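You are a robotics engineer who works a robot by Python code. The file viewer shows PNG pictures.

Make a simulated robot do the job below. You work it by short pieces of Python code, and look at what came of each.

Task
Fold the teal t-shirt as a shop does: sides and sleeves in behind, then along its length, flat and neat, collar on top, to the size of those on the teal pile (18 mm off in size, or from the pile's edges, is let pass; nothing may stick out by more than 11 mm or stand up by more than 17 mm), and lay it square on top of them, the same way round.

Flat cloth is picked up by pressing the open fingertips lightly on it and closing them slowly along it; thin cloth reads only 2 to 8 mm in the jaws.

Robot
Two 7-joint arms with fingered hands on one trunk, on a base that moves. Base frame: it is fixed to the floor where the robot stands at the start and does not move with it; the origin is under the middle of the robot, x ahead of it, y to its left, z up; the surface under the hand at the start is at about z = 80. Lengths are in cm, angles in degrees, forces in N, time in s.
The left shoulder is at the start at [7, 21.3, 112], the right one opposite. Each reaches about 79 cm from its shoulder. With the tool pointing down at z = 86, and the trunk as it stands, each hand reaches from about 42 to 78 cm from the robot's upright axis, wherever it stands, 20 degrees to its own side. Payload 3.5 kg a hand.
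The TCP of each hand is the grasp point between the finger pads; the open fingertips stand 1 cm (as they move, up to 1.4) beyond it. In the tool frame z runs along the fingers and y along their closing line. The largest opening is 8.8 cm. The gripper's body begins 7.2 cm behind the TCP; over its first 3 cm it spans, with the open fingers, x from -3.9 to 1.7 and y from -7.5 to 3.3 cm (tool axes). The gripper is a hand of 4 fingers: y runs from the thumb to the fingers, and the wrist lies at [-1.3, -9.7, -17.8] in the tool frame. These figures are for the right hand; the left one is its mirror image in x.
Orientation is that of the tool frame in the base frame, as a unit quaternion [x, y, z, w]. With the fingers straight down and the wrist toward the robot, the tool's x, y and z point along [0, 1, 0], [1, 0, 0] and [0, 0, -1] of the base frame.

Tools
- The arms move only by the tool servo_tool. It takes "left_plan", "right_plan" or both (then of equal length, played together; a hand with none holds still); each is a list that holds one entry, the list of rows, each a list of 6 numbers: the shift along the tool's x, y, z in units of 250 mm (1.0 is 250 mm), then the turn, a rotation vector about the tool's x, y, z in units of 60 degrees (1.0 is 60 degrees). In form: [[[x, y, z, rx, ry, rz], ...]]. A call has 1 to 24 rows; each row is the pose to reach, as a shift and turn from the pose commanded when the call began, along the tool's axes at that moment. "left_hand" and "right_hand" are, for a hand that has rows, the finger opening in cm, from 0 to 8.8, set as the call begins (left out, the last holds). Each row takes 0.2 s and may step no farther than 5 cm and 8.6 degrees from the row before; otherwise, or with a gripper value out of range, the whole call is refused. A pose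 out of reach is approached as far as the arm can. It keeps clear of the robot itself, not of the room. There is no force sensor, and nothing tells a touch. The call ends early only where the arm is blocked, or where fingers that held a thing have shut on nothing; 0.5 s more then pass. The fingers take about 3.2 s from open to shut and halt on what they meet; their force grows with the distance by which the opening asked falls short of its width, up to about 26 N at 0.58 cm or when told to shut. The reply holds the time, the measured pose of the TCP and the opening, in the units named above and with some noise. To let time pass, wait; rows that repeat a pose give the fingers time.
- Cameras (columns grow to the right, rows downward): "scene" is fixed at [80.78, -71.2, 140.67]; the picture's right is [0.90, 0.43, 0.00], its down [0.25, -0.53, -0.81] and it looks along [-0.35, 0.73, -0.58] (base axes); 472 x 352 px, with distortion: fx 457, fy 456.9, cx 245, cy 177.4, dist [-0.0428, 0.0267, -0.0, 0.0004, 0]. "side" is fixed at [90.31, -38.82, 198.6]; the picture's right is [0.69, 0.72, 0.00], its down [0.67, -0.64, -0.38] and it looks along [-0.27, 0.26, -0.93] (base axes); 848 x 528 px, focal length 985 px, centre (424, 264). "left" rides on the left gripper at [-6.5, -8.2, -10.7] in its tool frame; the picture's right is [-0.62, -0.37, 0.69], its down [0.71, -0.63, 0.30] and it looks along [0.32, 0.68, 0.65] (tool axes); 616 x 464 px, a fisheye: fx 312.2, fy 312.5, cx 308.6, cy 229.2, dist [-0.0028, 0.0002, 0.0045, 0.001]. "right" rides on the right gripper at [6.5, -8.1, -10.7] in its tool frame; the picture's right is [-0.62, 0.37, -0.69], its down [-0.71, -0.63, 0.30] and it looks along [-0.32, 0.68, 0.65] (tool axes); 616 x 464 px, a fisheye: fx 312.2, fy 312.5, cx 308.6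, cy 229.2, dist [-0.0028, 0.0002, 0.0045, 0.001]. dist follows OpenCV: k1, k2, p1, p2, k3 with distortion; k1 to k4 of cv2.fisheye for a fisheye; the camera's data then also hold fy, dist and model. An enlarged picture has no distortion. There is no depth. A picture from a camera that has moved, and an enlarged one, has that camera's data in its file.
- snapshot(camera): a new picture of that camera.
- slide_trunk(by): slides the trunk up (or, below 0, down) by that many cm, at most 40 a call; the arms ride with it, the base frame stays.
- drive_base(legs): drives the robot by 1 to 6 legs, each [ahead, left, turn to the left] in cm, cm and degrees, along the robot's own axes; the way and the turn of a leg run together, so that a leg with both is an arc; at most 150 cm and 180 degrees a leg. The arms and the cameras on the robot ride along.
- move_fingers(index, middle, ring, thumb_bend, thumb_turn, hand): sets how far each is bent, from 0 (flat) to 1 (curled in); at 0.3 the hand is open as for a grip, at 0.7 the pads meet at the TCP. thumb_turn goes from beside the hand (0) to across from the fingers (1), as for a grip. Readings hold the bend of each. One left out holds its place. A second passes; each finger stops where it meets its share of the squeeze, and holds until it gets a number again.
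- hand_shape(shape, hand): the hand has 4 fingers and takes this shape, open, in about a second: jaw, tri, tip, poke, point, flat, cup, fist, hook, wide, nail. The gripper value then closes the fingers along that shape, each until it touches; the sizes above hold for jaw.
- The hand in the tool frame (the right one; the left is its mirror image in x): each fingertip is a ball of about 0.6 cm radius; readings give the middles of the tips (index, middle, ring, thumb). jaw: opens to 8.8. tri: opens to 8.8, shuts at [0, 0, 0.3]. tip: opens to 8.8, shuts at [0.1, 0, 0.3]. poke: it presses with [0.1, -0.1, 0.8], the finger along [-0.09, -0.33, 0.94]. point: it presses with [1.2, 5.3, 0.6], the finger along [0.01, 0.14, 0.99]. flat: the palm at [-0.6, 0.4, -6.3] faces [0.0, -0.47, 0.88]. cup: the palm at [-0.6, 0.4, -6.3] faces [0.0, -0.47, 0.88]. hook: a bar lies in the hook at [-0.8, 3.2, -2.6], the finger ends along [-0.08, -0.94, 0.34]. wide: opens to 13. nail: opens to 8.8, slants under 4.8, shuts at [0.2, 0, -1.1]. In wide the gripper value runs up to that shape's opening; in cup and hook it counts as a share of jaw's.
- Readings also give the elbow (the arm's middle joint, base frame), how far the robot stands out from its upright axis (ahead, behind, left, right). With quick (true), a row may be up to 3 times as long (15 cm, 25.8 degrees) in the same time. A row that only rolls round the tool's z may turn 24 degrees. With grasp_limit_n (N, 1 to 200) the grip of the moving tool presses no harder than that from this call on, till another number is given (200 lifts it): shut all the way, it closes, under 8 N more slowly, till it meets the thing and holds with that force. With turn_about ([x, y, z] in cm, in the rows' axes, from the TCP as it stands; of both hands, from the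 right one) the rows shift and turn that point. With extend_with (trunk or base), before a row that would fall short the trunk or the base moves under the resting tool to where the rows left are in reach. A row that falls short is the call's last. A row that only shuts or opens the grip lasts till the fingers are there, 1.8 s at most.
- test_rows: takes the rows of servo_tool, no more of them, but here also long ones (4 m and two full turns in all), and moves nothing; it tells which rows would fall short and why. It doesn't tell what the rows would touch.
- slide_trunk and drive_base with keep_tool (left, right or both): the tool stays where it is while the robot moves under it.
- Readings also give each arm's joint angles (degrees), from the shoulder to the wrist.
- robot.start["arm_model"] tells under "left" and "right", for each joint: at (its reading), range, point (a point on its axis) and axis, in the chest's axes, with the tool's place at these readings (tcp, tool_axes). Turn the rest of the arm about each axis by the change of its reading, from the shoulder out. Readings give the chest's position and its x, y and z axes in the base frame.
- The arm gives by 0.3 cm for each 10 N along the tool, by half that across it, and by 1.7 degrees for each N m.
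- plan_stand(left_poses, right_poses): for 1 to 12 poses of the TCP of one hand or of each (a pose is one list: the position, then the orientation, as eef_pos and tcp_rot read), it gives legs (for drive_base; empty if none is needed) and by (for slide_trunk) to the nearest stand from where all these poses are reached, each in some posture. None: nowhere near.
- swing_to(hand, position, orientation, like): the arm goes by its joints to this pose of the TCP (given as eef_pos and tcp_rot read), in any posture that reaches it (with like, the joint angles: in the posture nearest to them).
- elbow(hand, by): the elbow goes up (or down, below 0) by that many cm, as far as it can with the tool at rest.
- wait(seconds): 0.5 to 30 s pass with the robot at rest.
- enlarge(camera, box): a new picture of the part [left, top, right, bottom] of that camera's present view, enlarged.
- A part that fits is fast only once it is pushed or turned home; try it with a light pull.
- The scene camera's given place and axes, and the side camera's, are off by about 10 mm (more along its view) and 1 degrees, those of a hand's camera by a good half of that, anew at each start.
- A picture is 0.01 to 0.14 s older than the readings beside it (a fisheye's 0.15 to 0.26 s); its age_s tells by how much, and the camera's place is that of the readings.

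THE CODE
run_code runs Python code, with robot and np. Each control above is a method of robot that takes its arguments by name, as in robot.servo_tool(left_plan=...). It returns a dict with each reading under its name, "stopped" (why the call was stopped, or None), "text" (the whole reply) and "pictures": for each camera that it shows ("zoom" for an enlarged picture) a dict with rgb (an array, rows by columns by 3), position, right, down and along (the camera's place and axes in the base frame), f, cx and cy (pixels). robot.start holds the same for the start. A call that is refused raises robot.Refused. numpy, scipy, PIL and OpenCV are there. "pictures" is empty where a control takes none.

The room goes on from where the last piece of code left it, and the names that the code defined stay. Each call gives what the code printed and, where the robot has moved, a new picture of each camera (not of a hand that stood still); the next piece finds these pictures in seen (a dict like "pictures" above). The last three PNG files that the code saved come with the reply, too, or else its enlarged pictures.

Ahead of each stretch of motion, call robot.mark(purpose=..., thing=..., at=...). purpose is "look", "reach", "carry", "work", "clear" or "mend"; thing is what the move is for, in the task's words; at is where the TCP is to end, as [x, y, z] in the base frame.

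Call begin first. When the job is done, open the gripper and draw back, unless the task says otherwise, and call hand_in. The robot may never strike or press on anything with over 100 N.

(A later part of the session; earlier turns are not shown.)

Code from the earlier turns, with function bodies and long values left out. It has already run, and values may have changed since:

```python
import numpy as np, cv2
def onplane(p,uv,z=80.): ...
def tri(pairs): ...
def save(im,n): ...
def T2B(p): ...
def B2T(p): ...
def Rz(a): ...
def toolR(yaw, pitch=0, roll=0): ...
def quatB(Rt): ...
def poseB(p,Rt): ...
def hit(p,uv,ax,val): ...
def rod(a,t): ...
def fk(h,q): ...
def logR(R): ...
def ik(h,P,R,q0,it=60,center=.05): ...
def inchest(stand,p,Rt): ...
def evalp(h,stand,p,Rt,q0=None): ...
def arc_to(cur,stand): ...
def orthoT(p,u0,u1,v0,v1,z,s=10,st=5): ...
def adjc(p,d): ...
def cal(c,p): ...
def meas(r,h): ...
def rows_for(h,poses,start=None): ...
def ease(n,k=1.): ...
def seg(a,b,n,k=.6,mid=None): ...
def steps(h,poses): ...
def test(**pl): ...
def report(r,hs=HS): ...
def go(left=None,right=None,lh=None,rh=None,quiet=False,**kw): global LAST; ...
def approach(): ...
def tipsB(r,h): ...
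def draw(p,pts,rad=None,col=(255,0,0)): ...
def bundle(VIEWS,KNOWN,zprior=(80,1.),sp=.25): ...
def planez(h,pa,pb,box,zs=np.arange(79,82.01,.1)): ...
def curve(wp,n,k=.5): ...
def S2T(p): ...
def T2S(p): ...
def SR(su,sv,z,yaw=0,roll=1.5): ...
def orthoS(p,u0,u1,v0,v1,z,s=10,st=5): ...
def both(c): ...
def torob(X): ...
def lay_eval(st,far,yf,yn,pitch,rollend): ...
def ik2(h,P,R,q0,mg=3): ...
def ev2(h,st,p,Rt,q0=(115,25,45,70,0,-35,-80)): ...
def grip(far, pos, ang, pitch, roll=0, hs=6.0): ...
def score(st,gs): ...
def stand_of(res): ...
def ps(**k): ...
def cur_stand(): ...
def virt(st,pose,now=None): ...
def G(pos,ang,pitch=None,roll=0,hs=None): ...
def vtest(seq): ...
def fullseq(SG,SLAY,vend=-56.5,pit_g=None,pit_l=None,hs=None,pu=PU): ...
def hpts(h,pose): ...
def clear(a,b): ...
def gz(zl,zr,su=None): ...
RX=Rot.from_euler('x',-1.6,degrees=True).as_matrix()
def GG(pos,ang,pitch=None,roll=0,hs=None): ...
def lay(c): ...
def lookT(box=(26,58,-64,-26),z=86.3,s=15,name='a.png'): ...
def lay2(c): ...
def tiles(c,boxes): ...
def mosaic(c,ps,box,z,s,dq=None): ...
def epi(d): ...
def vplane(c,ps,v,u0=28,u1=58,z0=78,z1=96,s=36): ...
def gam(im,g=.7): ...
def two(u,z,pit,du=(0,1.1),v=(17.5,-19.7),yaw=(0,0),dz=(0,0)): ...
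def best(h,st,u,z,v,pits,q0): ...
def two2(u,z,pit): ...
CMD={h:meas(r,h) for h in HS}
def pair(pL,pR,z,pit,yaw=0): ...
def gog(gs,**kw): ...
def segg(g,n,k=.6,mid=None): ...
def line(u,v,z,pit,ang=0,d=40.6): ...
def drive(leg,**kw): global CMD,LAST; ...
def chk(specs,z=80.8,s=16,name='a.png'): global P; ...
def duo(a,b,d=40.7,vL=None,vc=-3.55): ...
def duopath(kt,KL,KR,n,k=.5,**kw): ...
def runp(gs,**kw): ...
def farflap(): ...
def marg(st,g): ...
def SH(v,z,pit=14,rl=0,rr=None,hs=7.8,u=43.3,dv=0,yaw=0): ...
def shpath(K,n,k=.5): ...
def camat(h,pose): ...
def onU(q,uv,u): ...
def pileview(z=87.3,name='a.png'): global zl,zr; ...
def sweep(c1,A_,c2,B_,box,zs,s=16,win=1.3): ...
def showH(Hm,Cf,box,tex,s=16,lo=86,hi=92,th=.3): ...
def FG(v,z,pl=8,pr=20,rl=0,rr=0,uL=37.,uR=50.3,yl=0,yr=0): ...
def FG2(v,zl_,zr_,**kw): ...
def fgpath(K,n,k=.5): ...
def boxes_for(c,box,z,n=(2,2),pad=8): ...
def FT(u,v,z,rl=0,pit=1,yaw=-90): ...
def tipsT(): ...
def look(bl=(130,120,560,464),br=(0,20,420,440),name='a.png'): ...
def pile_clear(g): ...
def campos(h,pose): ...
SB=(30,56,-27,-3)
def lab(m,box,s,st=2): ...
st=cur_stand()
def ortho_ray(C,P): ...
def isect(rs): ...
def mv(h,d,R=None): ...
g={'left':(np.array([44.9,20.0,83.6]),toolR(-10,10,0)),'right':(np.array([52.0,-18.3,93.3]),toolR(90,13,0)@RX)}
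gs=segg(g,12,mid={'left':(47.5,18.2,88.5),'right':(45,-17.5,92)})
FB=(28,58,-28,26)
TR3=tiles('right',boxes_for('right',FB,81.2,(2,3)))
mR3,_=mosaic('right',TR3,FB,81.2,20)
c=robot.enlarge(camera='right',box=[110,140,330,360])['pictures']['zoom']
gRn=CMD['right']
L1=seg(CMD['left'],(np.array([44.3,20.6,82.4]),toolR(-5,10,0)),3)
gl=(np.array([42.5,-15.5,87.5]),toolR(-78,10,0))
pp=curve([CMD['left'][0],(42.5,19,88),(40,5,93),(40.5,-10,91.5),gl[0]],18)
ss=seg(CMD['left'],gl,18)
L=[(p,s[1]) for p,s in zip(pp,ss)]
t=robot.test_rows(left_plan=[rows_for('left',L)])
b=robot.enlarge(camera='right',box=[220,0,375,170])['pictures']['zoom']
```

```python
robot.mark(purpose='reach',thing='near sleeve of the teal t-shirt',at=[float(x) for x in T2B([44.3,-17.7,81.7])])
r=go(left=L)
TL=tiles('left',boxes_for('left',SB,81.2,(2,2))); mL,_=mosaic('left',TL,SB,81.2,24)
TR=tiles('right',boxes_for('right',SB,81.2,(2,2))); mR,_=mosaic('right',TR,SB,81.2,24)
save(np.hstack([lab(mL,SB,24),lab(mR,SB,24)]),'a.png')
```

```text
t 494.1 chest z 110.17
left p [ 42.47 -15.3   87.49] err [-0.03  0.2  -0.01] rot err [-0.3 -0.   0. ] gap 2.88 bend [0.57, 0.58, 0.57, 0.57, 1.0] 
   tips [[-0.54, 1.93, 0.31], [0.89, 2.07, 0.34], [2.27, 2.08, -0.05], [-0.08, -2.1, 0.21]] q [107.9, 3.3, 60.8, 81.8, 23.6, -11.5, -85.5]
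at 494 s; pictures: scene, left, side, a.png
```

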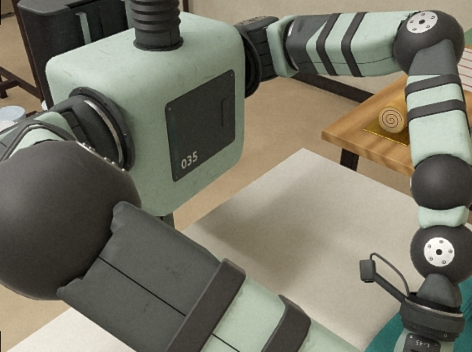

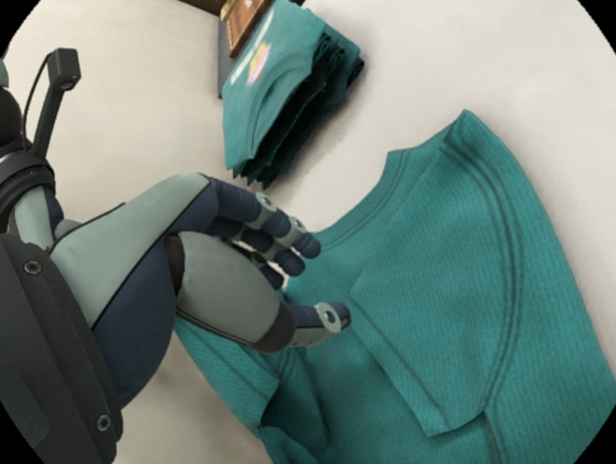

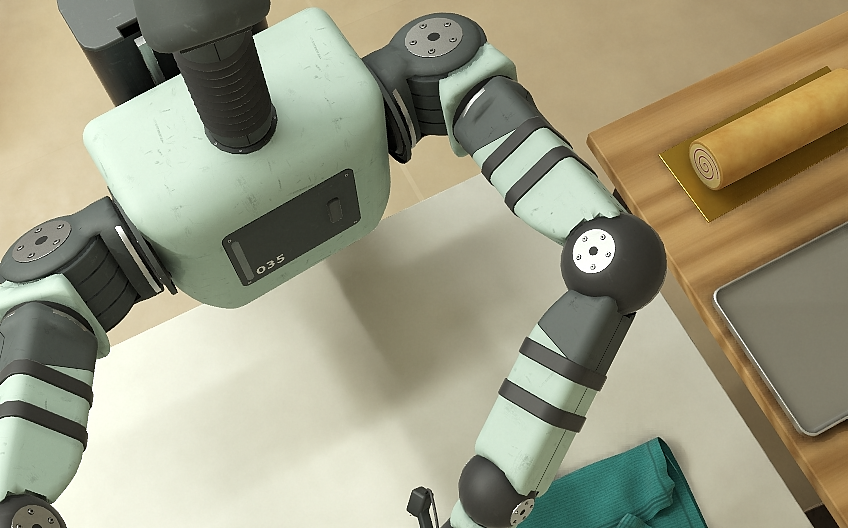

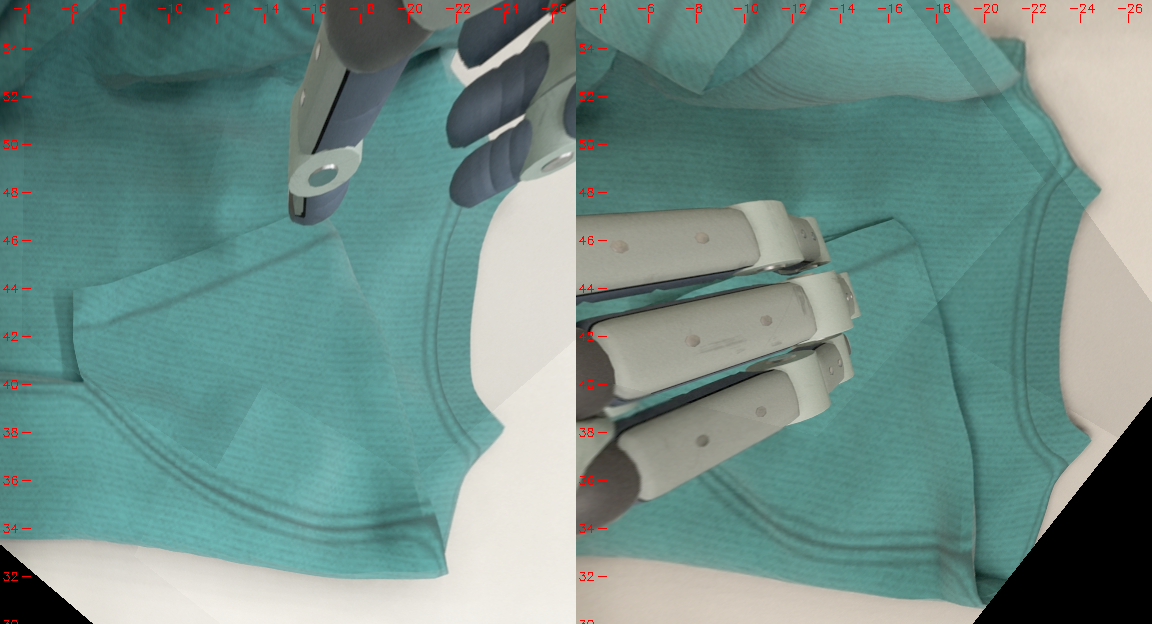

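```python
Rl=toolR(-75,8,0); gl=(np.array([44.6,-17.85,81.7]),Rl); print(clear(gl,gRn))
r=go(left=seg(CMD['left'],gl,7,mid=(44.4,-17.7,85.5)))
a=robot.enlarge(camera='left',box=[240,190,440,390])['pictures']['zoom']; save(gam(a['rgb']),'b.png')
```

```text
3.049589455502888
t 496.0 chest z 110.18
left p [ 44.66 -17.66  81.69] err [ 0.06  0.19 -0.01] rot err [-0.1 -0.2  0.1] gap 2.88 bend [0.57, 0.58, 0.57, 0.57, 1.0] 
   tips [[-0.54, 1.93, 0.31], [0.89, 2.07, 0.34], [2.27, 2.08, -0.05], [-0.08, -2.1, 0.21]] q [99.0, -4.8, 57.3, 67.6, 20.7, -12.7, -85.6]
at 496 s; pictures: scene, left, side, b.png
```

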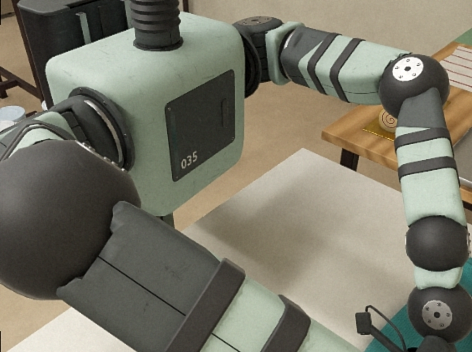

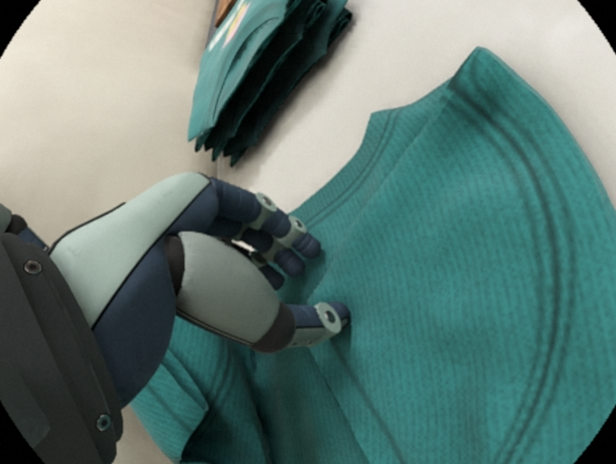

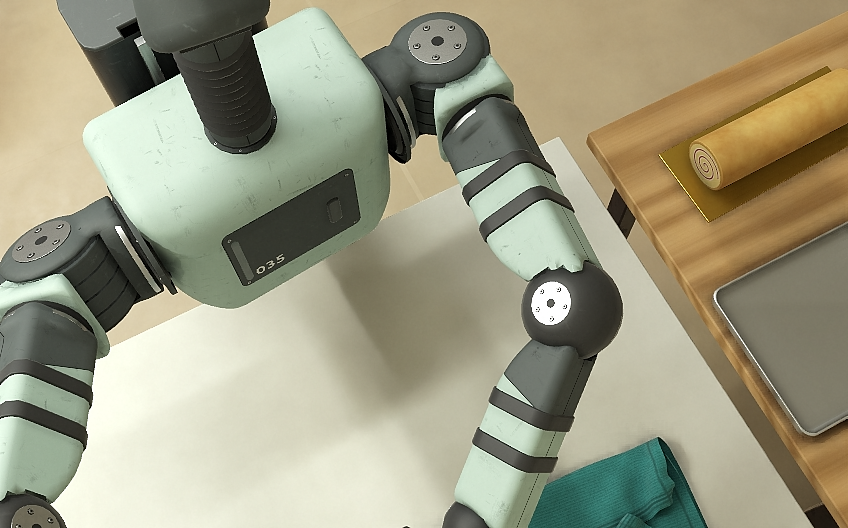

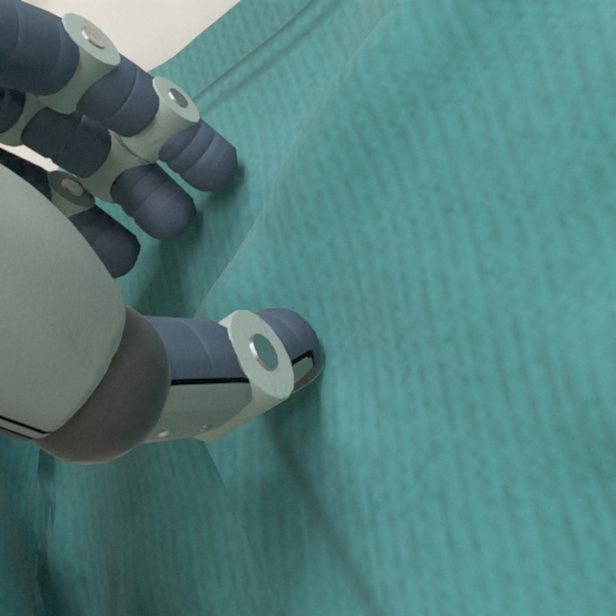

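```python
r=go(left=seg(CMD['left'],mv('left',[-.15,.55,0]),3),lh=1.5,quiet=True)
r=go(left=seg(CMD['left'],mv('left',[-.13,.5,0]),5),lh=0)
robot.mark(purpose='work',thing='near sleeve of the teal t-shirt',at=[float(x) for x in T2B([47.9,-14,82.5])])
r=go(left=seg(CMD['left'],mv('left',[0.3,.3,2.2]),4))
_=look(bl=(220,30,560,400),br=(0,60,300,360))
```

```text
t 498.6 chest z 110.17
left p [ 44.37 -16.59  81.71] err [0.05 0.21 0.01] rot err [ 0.1 -0.2  0.1] gap 0.25 bend [0.67, 0.72, 0.71, 0.71, 1.0] 
   tips [[-0.6, 0.87, 0.36], [1.0, 0.37, 0.11], [2.38, 0.17, 0.04], [-0.09, 0.09, -0.11]] q [99.7, -2.7, 57.0, 70.4, 20.3, -11.9, -85.7]
t 499.9 chest z 110.17
left p [ 44.69 -16.26  83.91] err [0.07 0.24 0.01] rot err [ 0.1 -0.2  0.1] gap 0.25 bend [0.67, 0.71, 0.71, 0.71, 1.0] 
   tips [[-0.67, 0.93, 0.4], [0.78, 0.35, 0.06], [2.38, 0.17, 0.04], [-0.09, 0.09, -0.11]] q [102.5, -1.9, 57.7, 71.4, 21.2, -13.6, -84.6]
at 500 s; pictures: scene, left, side, a.png
```

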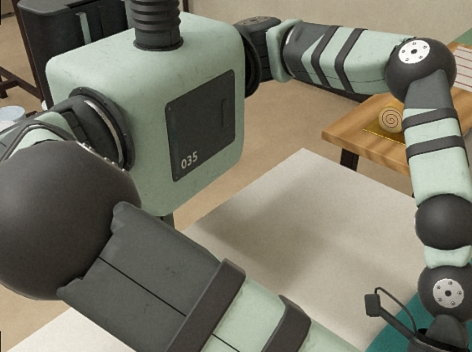

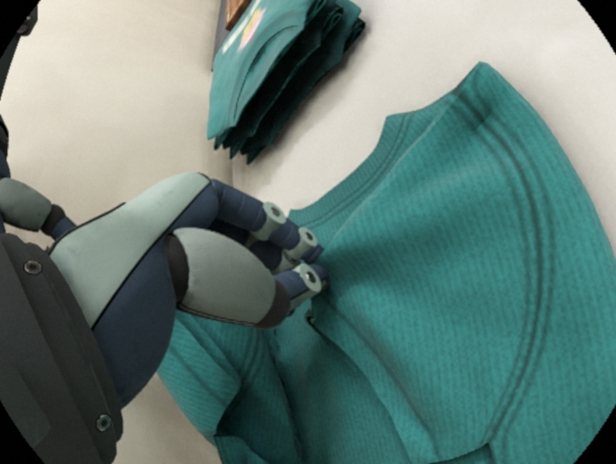

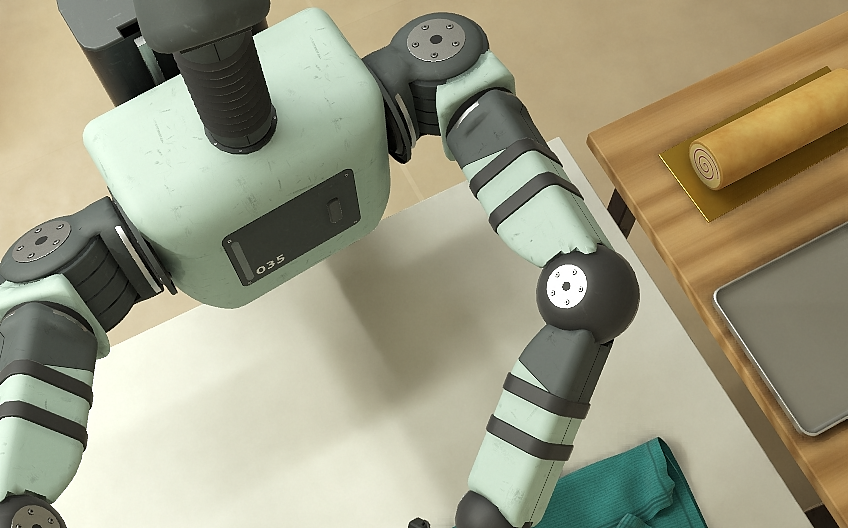

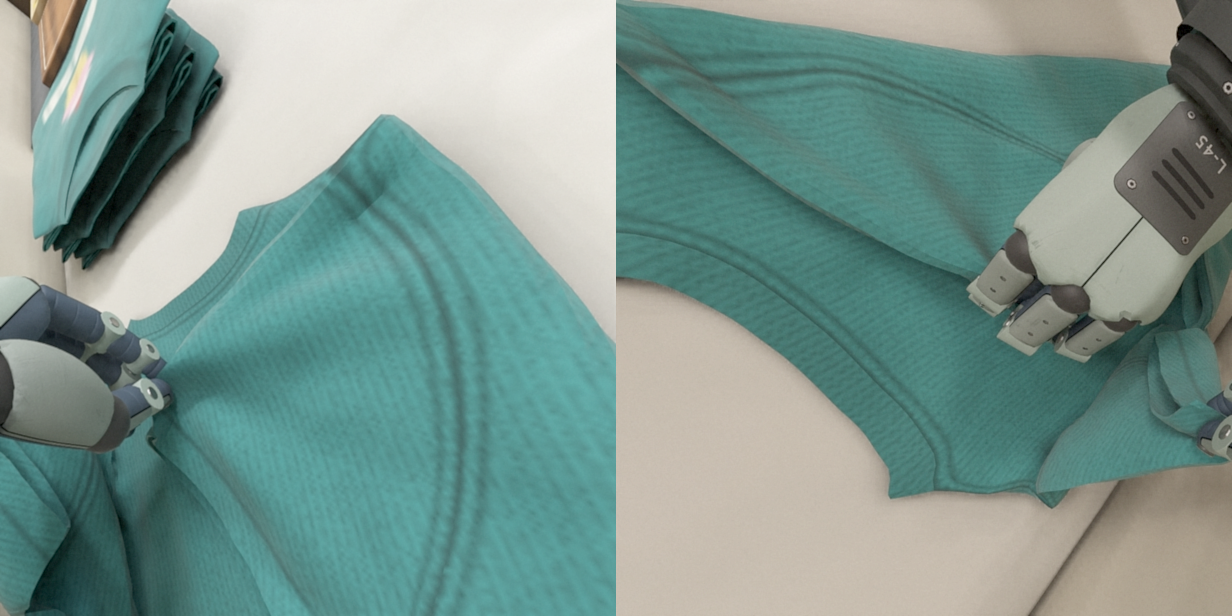

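```python
gl=(np.array([48.1,-14.6,82.7]),toolR(-63,14,0)); L=seg(CMD['left'],gl,8,mid=(47,-15.4,84.3)); print([round(clear(x,gRn),1) for x in L])
r=go(left=L)
def both(box,z=81.2,s=22,name='a.png',n=(2,2)):
    global TL,TR
    TL=tiles('left',boxes_for('left',box,z,n)); mL,_=mosaic('left',TL,box,z,s)
    TR=tiles('right',boxes_for('right',box,z,n)); mR,_=mosaic('right',TR,box,z,s)
    save(np.hstack([lab(mL,box,s),lab(mR,box,s)]),name)
both((29,56,-27,0))
```

```text
[3.1, 2.8, 2.2, 1.7, 1.4, 1.3, 1.3, 1.4]
t 501.7 chest z 110.19
left p [ 48.11 -14.39  82.68] err [ 0.01  0.21 -0.02] rot err [ 0.3  0.  -0. ] gap 0.25 bend [0.67, 0.72, 0.71, 0.71, 1.0] 
   tips [[-0.67, 0.93, 0.4], [0.78, 0.35, 0.06], [2.38, 0.17, 0.04], [-0.09, 0.09, -0.11]] q [99.3, 0.7, 58.3, 72.6, 20.4, 0.2, -82.0]
at 504 s; pictures: scene, left, side, a.png
```

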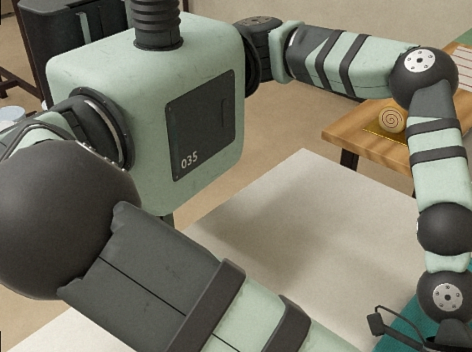

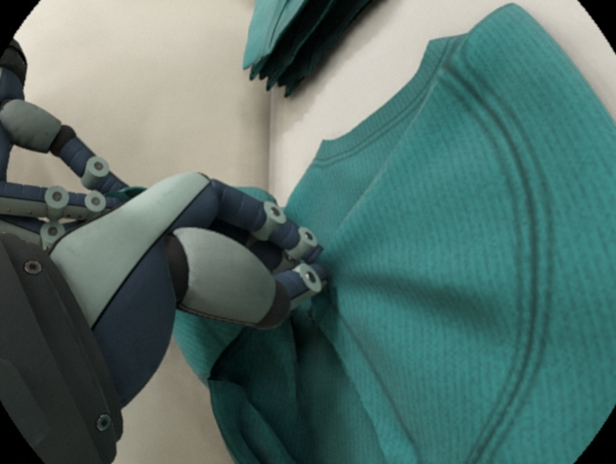

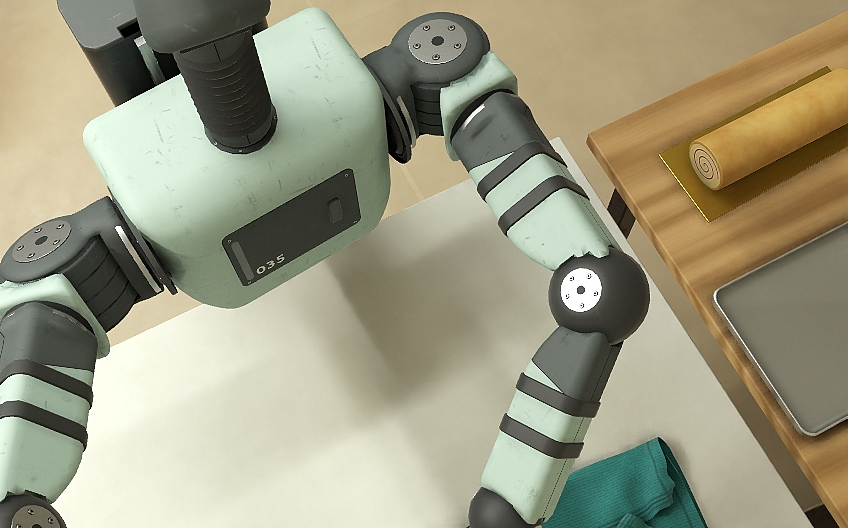

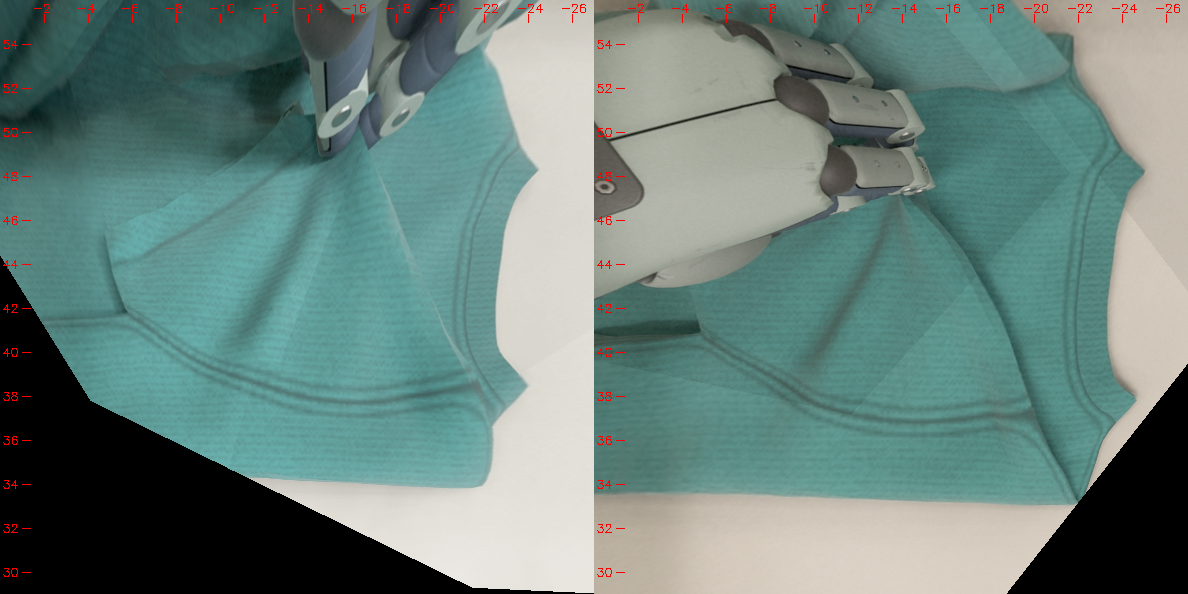

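```python
gl=(np.array([48.55,-14.5,82.15]),toolR(-63,18,0)); print(clear(gl,gRn))
r=go(left=seg(CMD['left'],gl,3),quiet=True)
robot.mark(purpose='clear',thing='near sleeve of the teal t-shirt',at=[float(x) for x in T2B([37,-4,95])])
gl=(np.array([48.5,-14.8,83.0]),toolR(-63,20,0)); print(clear(gl,gRn))
r=go(left=seg(CMD['left'],gl,5),lh=2.8,quiet=True)
gl=(np.array([38,-1.5,95.]),toolR(-80,8,0)); L=seg(CMD['left'],gl,12,mid=(44,-11,89.5)); print([round(clear(x,gRn),1) for x in L])
r=go(left=L)
both((29,56,-27,0))
```

```text
1.8747772159823592
1.405095105373842
[1.3, 1.4, 1.9, 1.7, 2.3, 3.1, 4.2, 5.7, 7.5, 9.1, 10.4, 11.4]
t 512.7 chest z 110.21
left p [37.98 -1.2  94.96] err [-0.02  0.3  -0.04] rot err [-0.3 -0.2 -0.1] gap 2.83 bend [0.57, 0.58, 0.57, 0.57, 1.0] 
   tips [[-0.53, 1.98, 0.32], [0.9, 1.99, 0.27], [2.23, 2.1, 0.02], [0.01, -2.12, 0.36]] q [123.8, 29.4, 56.8, 104.7, 25.1, -20.7, -89.5]
at 513 s; pictures: scene, left, side, a.png
```

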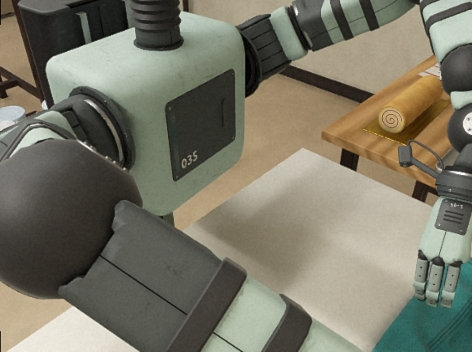

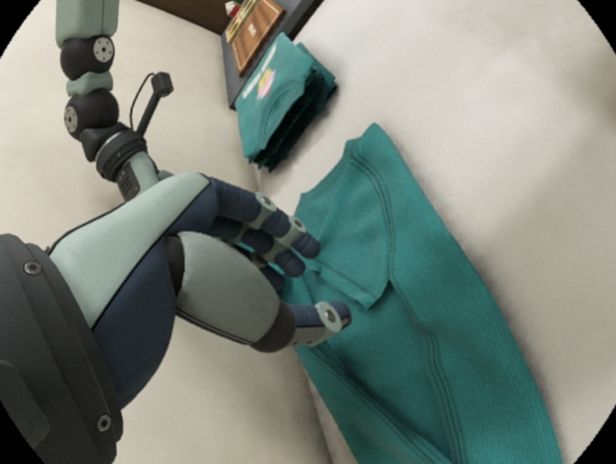

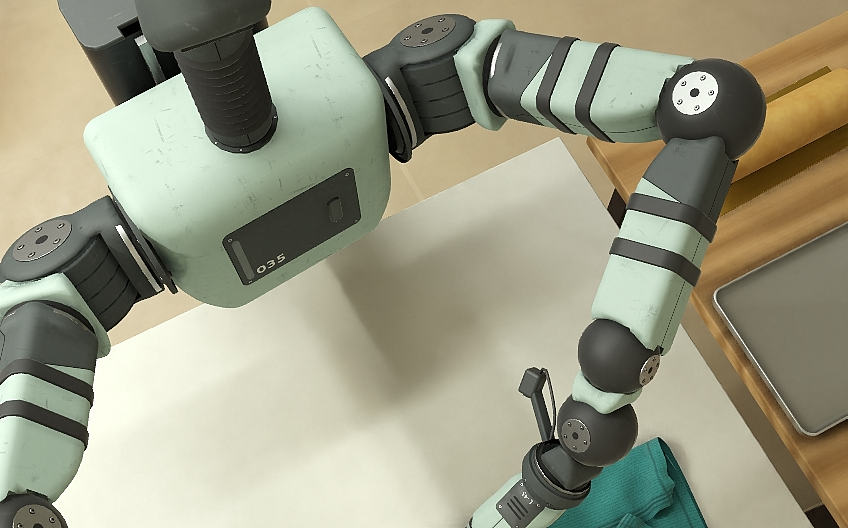

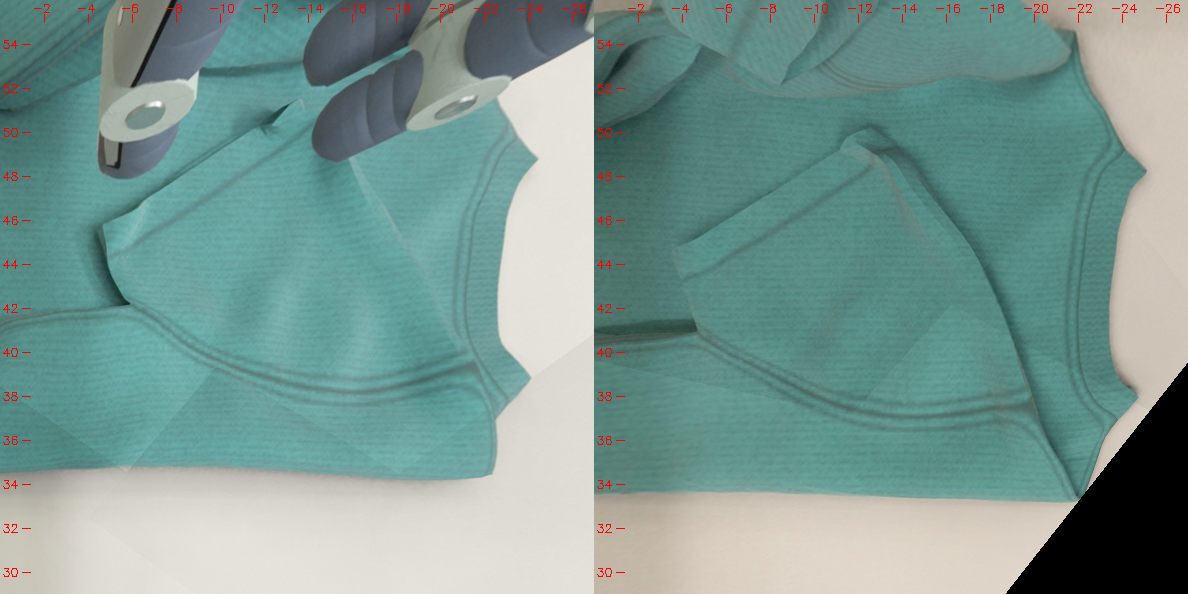

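```python
gr=(np.array([38.0,-16.2,86.0]),toolR(86,8,0)@RX); Rr=seg(CMD['right'],gr,12,mid=(42,-17.3,93)); print([round(clear(CMD['left'],x),1) for x in Rr])
robot.mark(purpose='work',thing='far sleeve of the teal t-shirt',at=[float(x) for x in T2B([37.9,-15.7,82.7])])
r=go(right=Rr)
both((29,56,-27,0),z=81.5)
a=robot.enlarge(camera='left',box=[260,130,480,350])['pictures']['zoom']; save(gam(a['rgb']),'b.png')
```

```text
[10.8, 9.9, 9.0, 8.1, 7.4, 6.8, 6.5, 6.2, 6.2, 6.4, 6.8, 7.1]
t 515.6 chest z 110.11
right p [ 38.04 -16.04  86.  ] err [0.04 0.16 0.  ] rot err [-0.1  0.1 -0. ] gap 0.0 bend [0.69, 0.7, 0.72, 0.69, 1.0] 
   tips [[0.41, 0.25, 0.41], [-0.49, 0.42, 0.24], [-2.32, -0.12, -0.02], [0.13, -0.83, 0.2]] q [129.0, 34.5, 24.6, 111.9, 1.0, -15.5, -96.5]
at 519 s; pictures: scene, right, side, a.png, b.png
```

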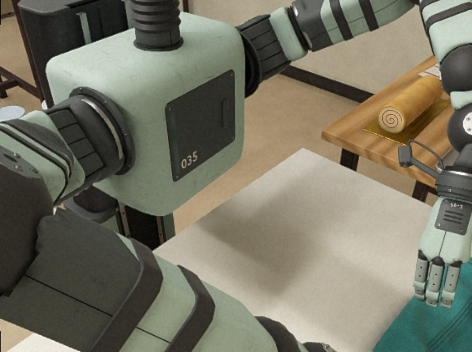

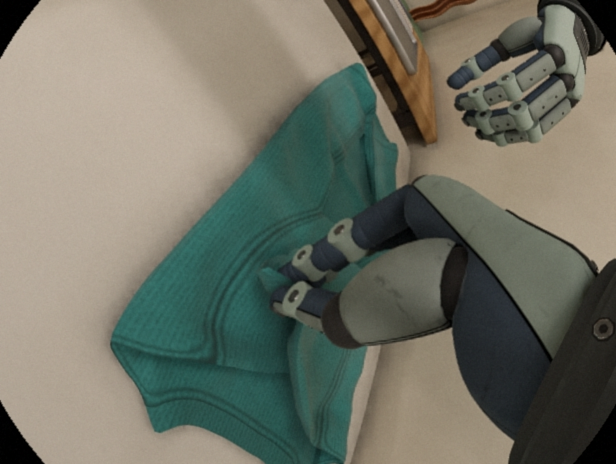

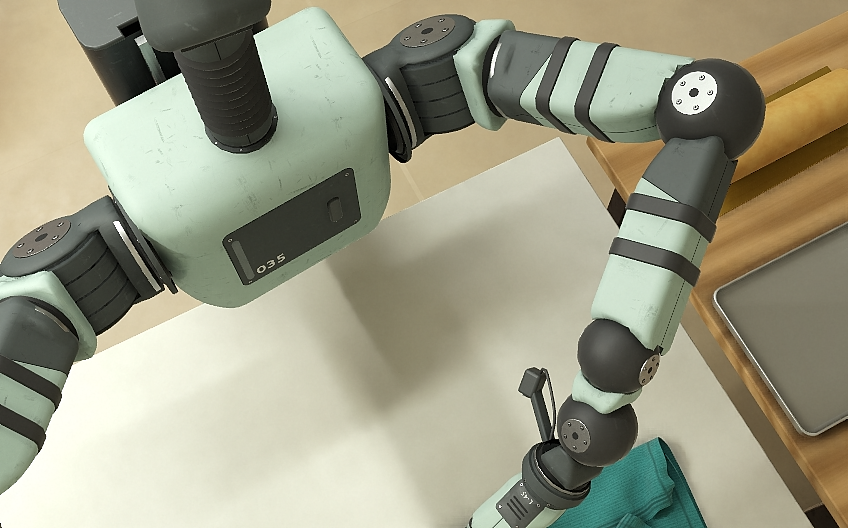

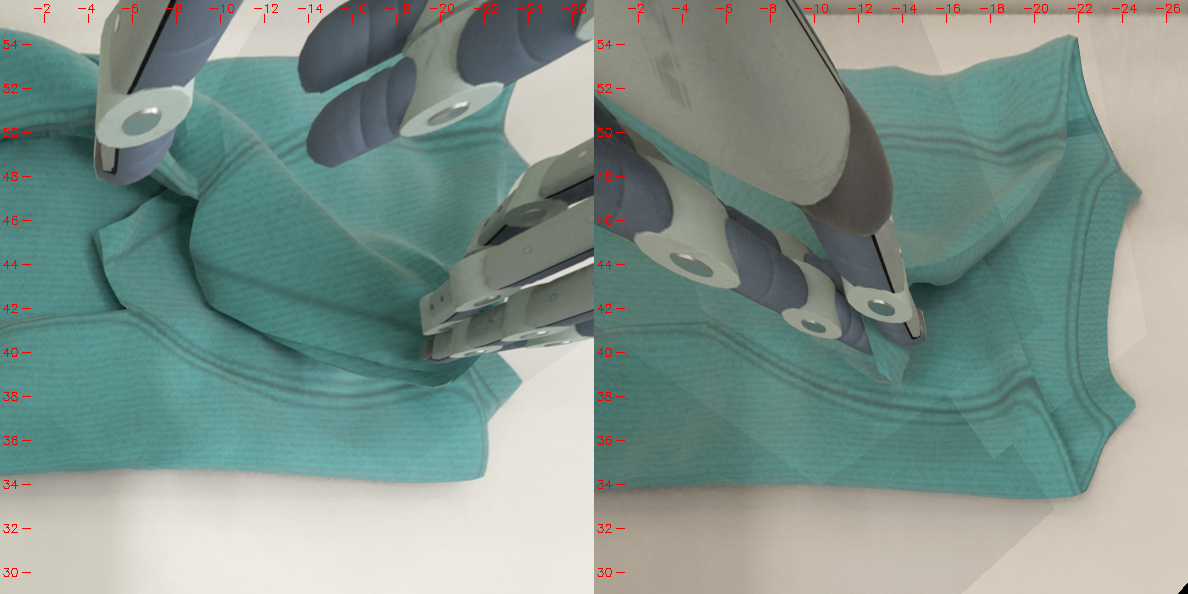

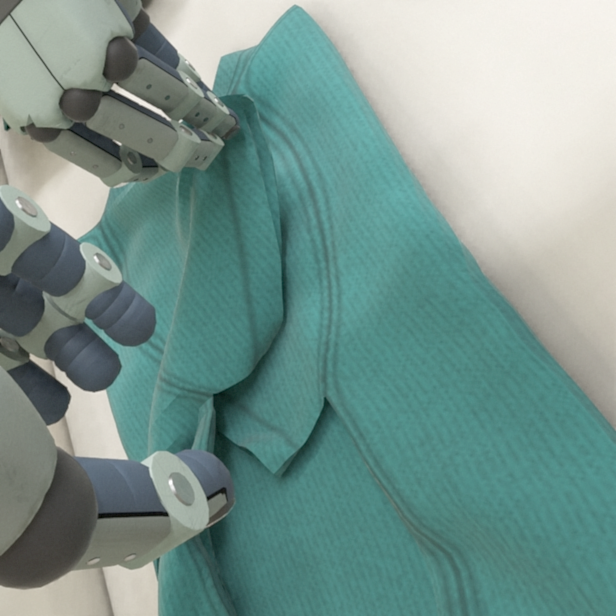

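```python
gl=(np.array([43,17.5,90.]),toolR(-60,10,0))
robot.mark(purpose='reach',thing='hem corner of the far flap of the teal t-shirt',at=[float(x) for x in T2B(gl[0])])
r=go(left=seg(CMD['left'],gl,10,mid=(39,10,95.5)))
FB2=(30,58,-24,26)
TL=tiles('left',boxes_for('left',FB2,81.5,(2,3))); mL,_=mosaic('left',TL,FB2,81.5,20); save(lab(mL,FB2,20),'a.png')
a=robot.enlarge(camera='left',box=[260,20,560,400])['pictures']['zoom']; save(gam(a['rgb']),'b.png')
b=robot.enlarge(camera='right',box=[300,50,440,200])['pictures']['zoom']; save(gam(b['rgb'],.6),'c.png')
```

```text
t 522.3 chest z 110.09
left p [43.04 17.68 90.  ] err [0.04 0.18 0.  ] rot err [-0.   0.1  0.2] gap 2.83 bend [0.57, 0.58, 0.57, 0.57, 1.0] 
   tips [[-0.53, 1.98, 0.32], [0.9, 1.99, 0.27], [2.23, 2.1, 0.02], [0.01, -2.12, 0.36]] q [120.2, 50.3, 47.0, 97.0, 24.1, -20.4, -100.6]
at 525 s; pictures: scene, left, side, a.png, b.png, c.png
```

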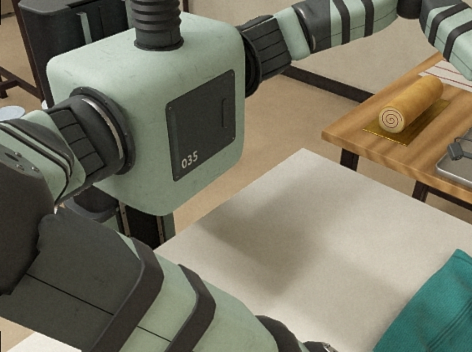

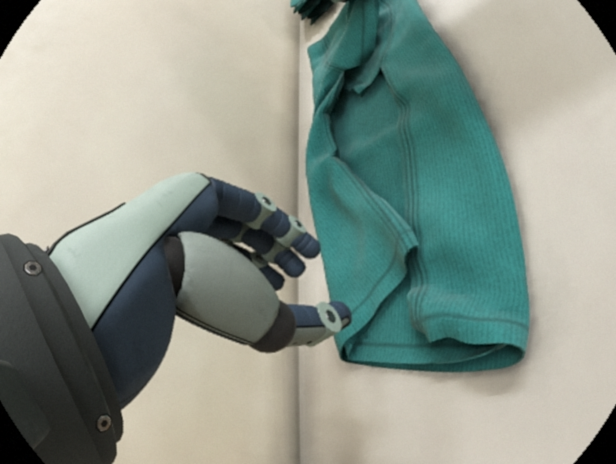

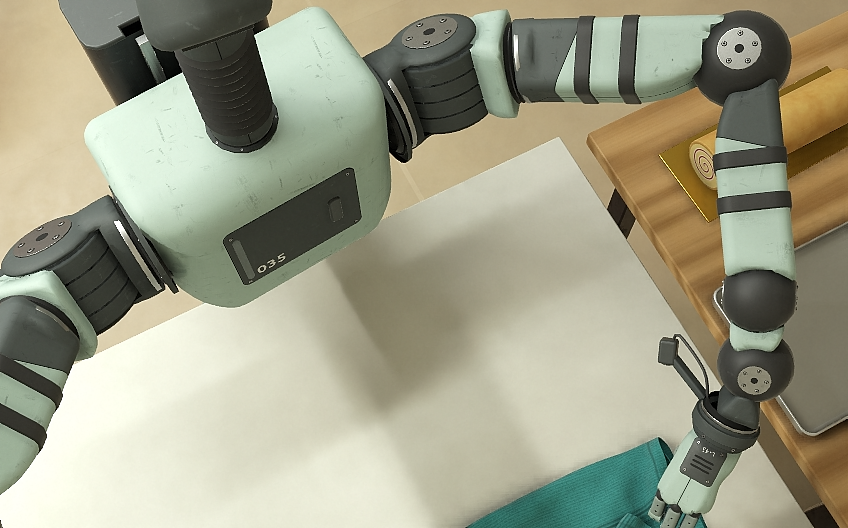

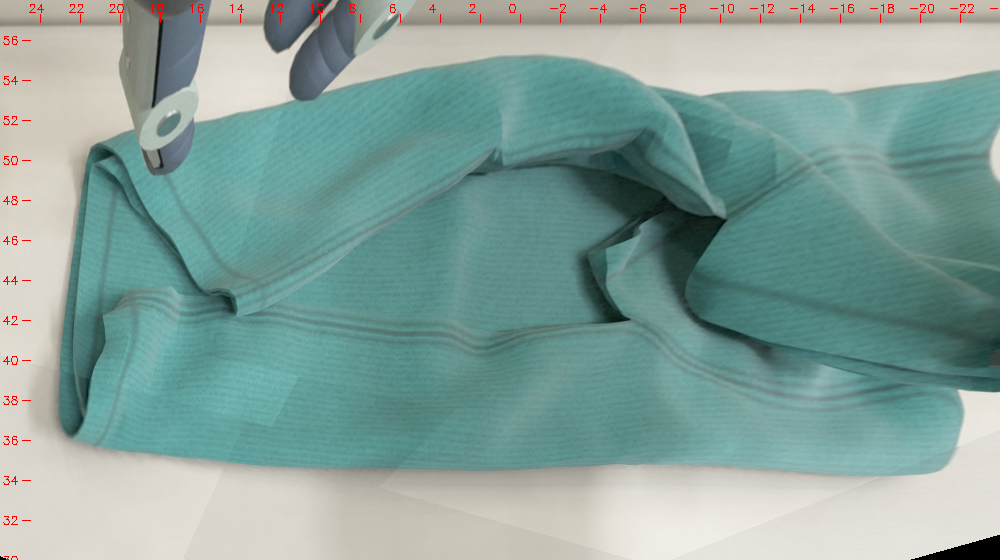

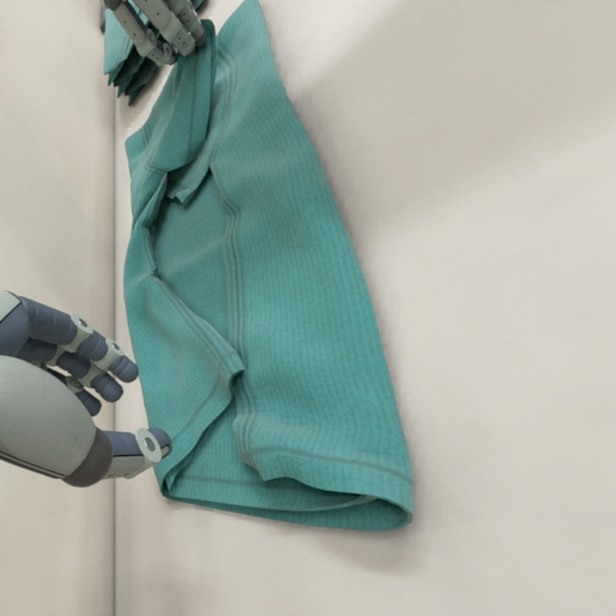

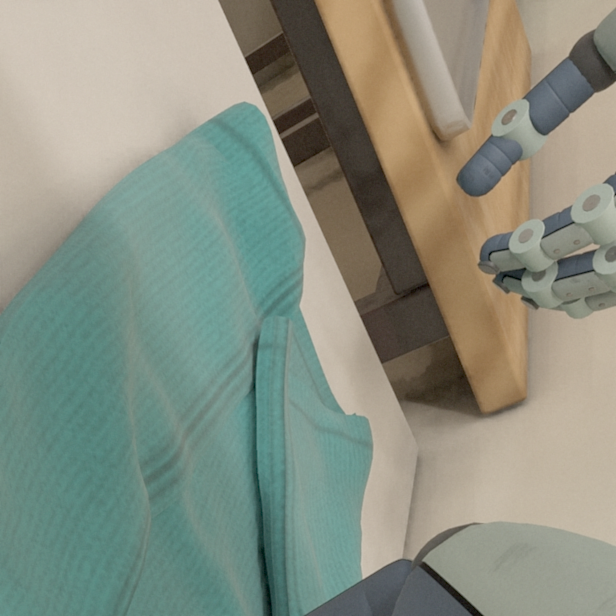

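```python
a2=robot.enlarge(camera='left',box=[330,190,480,370])['pictures']['zoom']; save(gam(a2['rgb']),'a.png')
qa,qb=cal('left',a),cal('right',b)
for nm,l,r_ in [('corner',(243,371),(272,317)),('far hem crease',(166,497),(362,418)),('near hem crease',(412,515),(255,105)),('near flap corner',(262,478),(305,240))]:
    X,e=tri([(qa,l),(qb,r_)]); print(nm,B2T(X).round(1),np.round(e,1))
print(B2T(qa['position']).round(1),B2T(qb['position']).round(1))
```

```text
corner [41.5 14.7 82.4] [3.1 4.7]
far hem crease [49.7 21.6 81.7] [2.8 4.4]
near hem crease [35.7 22.4 82.9] [0.3 0.2]
near flap corner [41.1 20.8 83. ] [4.6 5.3]
[31.3 21.9 99.1] [ 29.8 -23.5  95.3]
at 527 s; pictures: a.png
```

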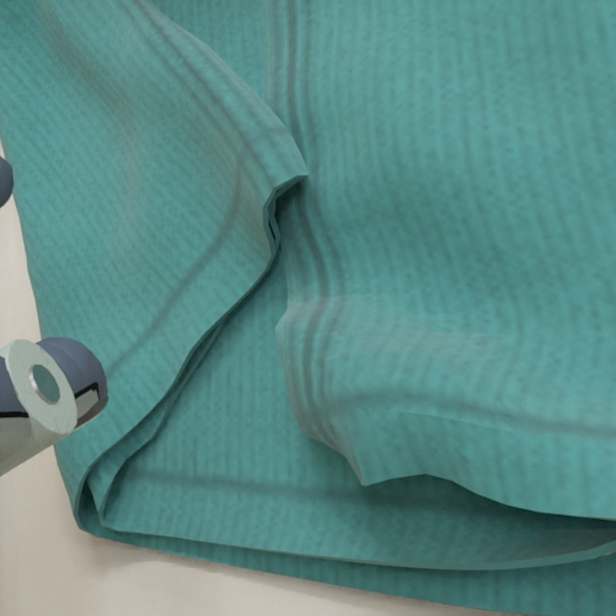

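```python
q2=cal('left',a2)
for uv,z in [((305,178),82.4),((272,255),81.7),((240,298),81.7),((195,352),81.7),((150,418),81.7),((278,328),82.6),((295,420),82.6)]: print(uv,B2T(onplane(q2,np.array([uv],float),z)).round(1))
gl=(np.array([45.0,16.3,81.9]),toolR(-55,8,0))
r=go(left=seg(CMD['left'],gl,8,mid=(44.8,16.4,86)))
a=robot.enlarge(camera='left',box=[240,190,440,390])['pictures']['zoom']; save(gam(a['rgb']),'b.png')
```

```text
(305, 178) [[41.7 14.7 82.4]]
(272, 255) [[43.3 15.9 81.7]]
(240, 298) [[44.4 16.7 81.7]]
(195, 352) [[45.9 17.7 81.7]]
(150, 418) [[47.6 19.  81.7]]
(278, 328) [[42.8 17.8 82.6]]
(295, 420) [[42.8 19.6 82.6]]
t 528.7 chest z 110.09
left p [45.06 16.48 81.9 ] err [0.06 0.18 0.  ] rot err [-0.  -0.3 -0.2] gap 2.83 bend [0.57, 0.58, 0.57, 0.57, 1.0] 
   tips [[-0.53, 1.98, 0.32], [0.9, 1.99, 0.27], [2.23, 2.1, 0.02], [0.01, -2.12, 0.36]] q [107.0, 44.4, 46.5, 90.0, 15.0, -14.3, -97.9]
at 529 s; pictures: scene, left, side, b.png
```

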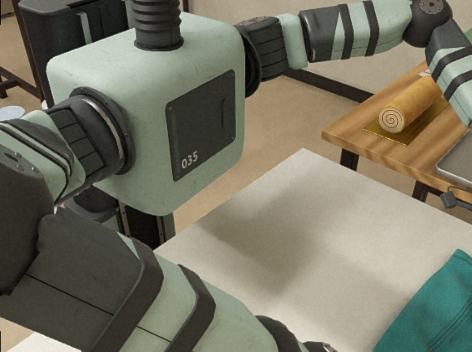

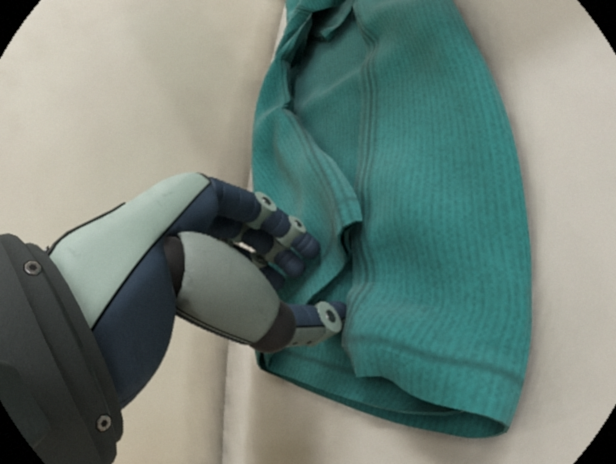

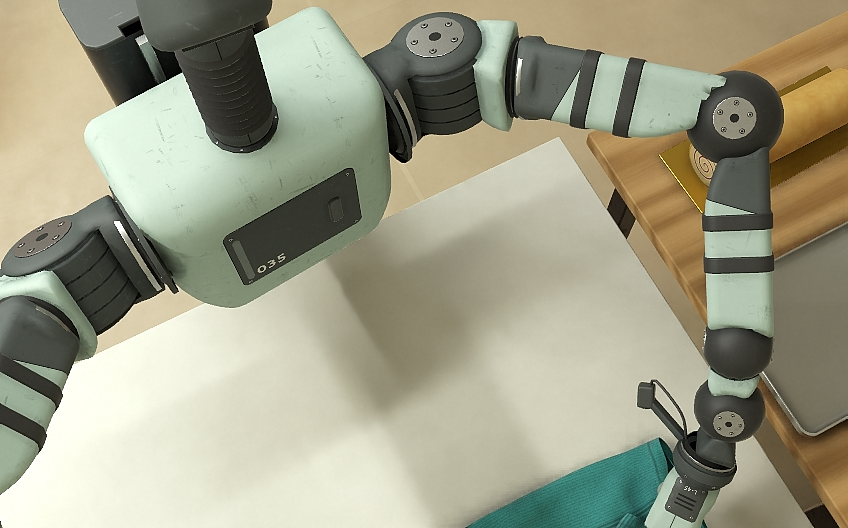

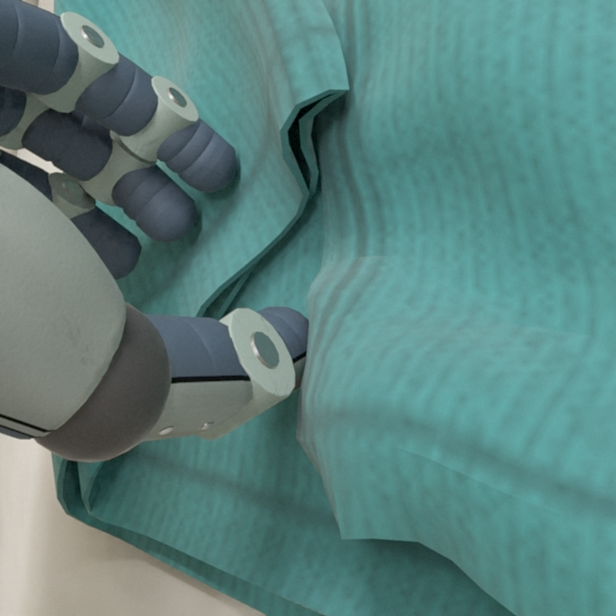

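```python
r=go(left=seg(CMD['left'],mv('left',[.3,-.45,-.15]),3),lh=1.5,quiet=True)
r=go(left=seg(CMD['left'],mv('left',[.28,-.4,0]),5),lh=0)
robot.mark(purpose='work',thing='far flap of the teal t-shirt (draw it straight)',at=[float(x) for x in T2B([47,20.5,82.5])])
r=go(left=seg(CMD['left'],(np.array([46.0,17.3,84.8]),toolR(-62,8,0)),5))
a=robot.enlarge(camera='left',box=[220,60,560,440])['pictures']['zoom']; save(gam(a['rgb']),'b.png')
```

```text
t 533.7 chest z 110.09
left p [45.57 15.67 81.67] err [-0.01  0.22 -0.08] rot err [-0.2 -0.4 -0.2] gap 0.0 bend [0.72, 0.74, 0.72, 0.7, 1.0] 
   tips [[-0.46, -0.35, 0.16], [0.86, -0.69, -0.04], [2.32, -0.19, 0.08], [0.16, 1.03, -0.15]] q [106.2, 42.7, 46.9, 88.9, 14.6, -14.0, -97.1]
t 535.2 chest z 110.09
left p [46.05 17.54 84.82] err [0.05 0.24 0.02] rot err [-0.3  0.1 -0.1] gap 0.0 bend [0.7, 0.75, 0.71, 0.7, 1.0] 
   tips [[-0.62, 0.19, 0.25], [0.84, -0.64, -0.06], [2.39, 0.26, 0.09], [0.02, 0.66, -0.11]] q [110.7, 42.3, 44.9, 84.2, 16.4, -25.5, -101.9]
at 535 s; pictures: scene, left, side, b.png
```

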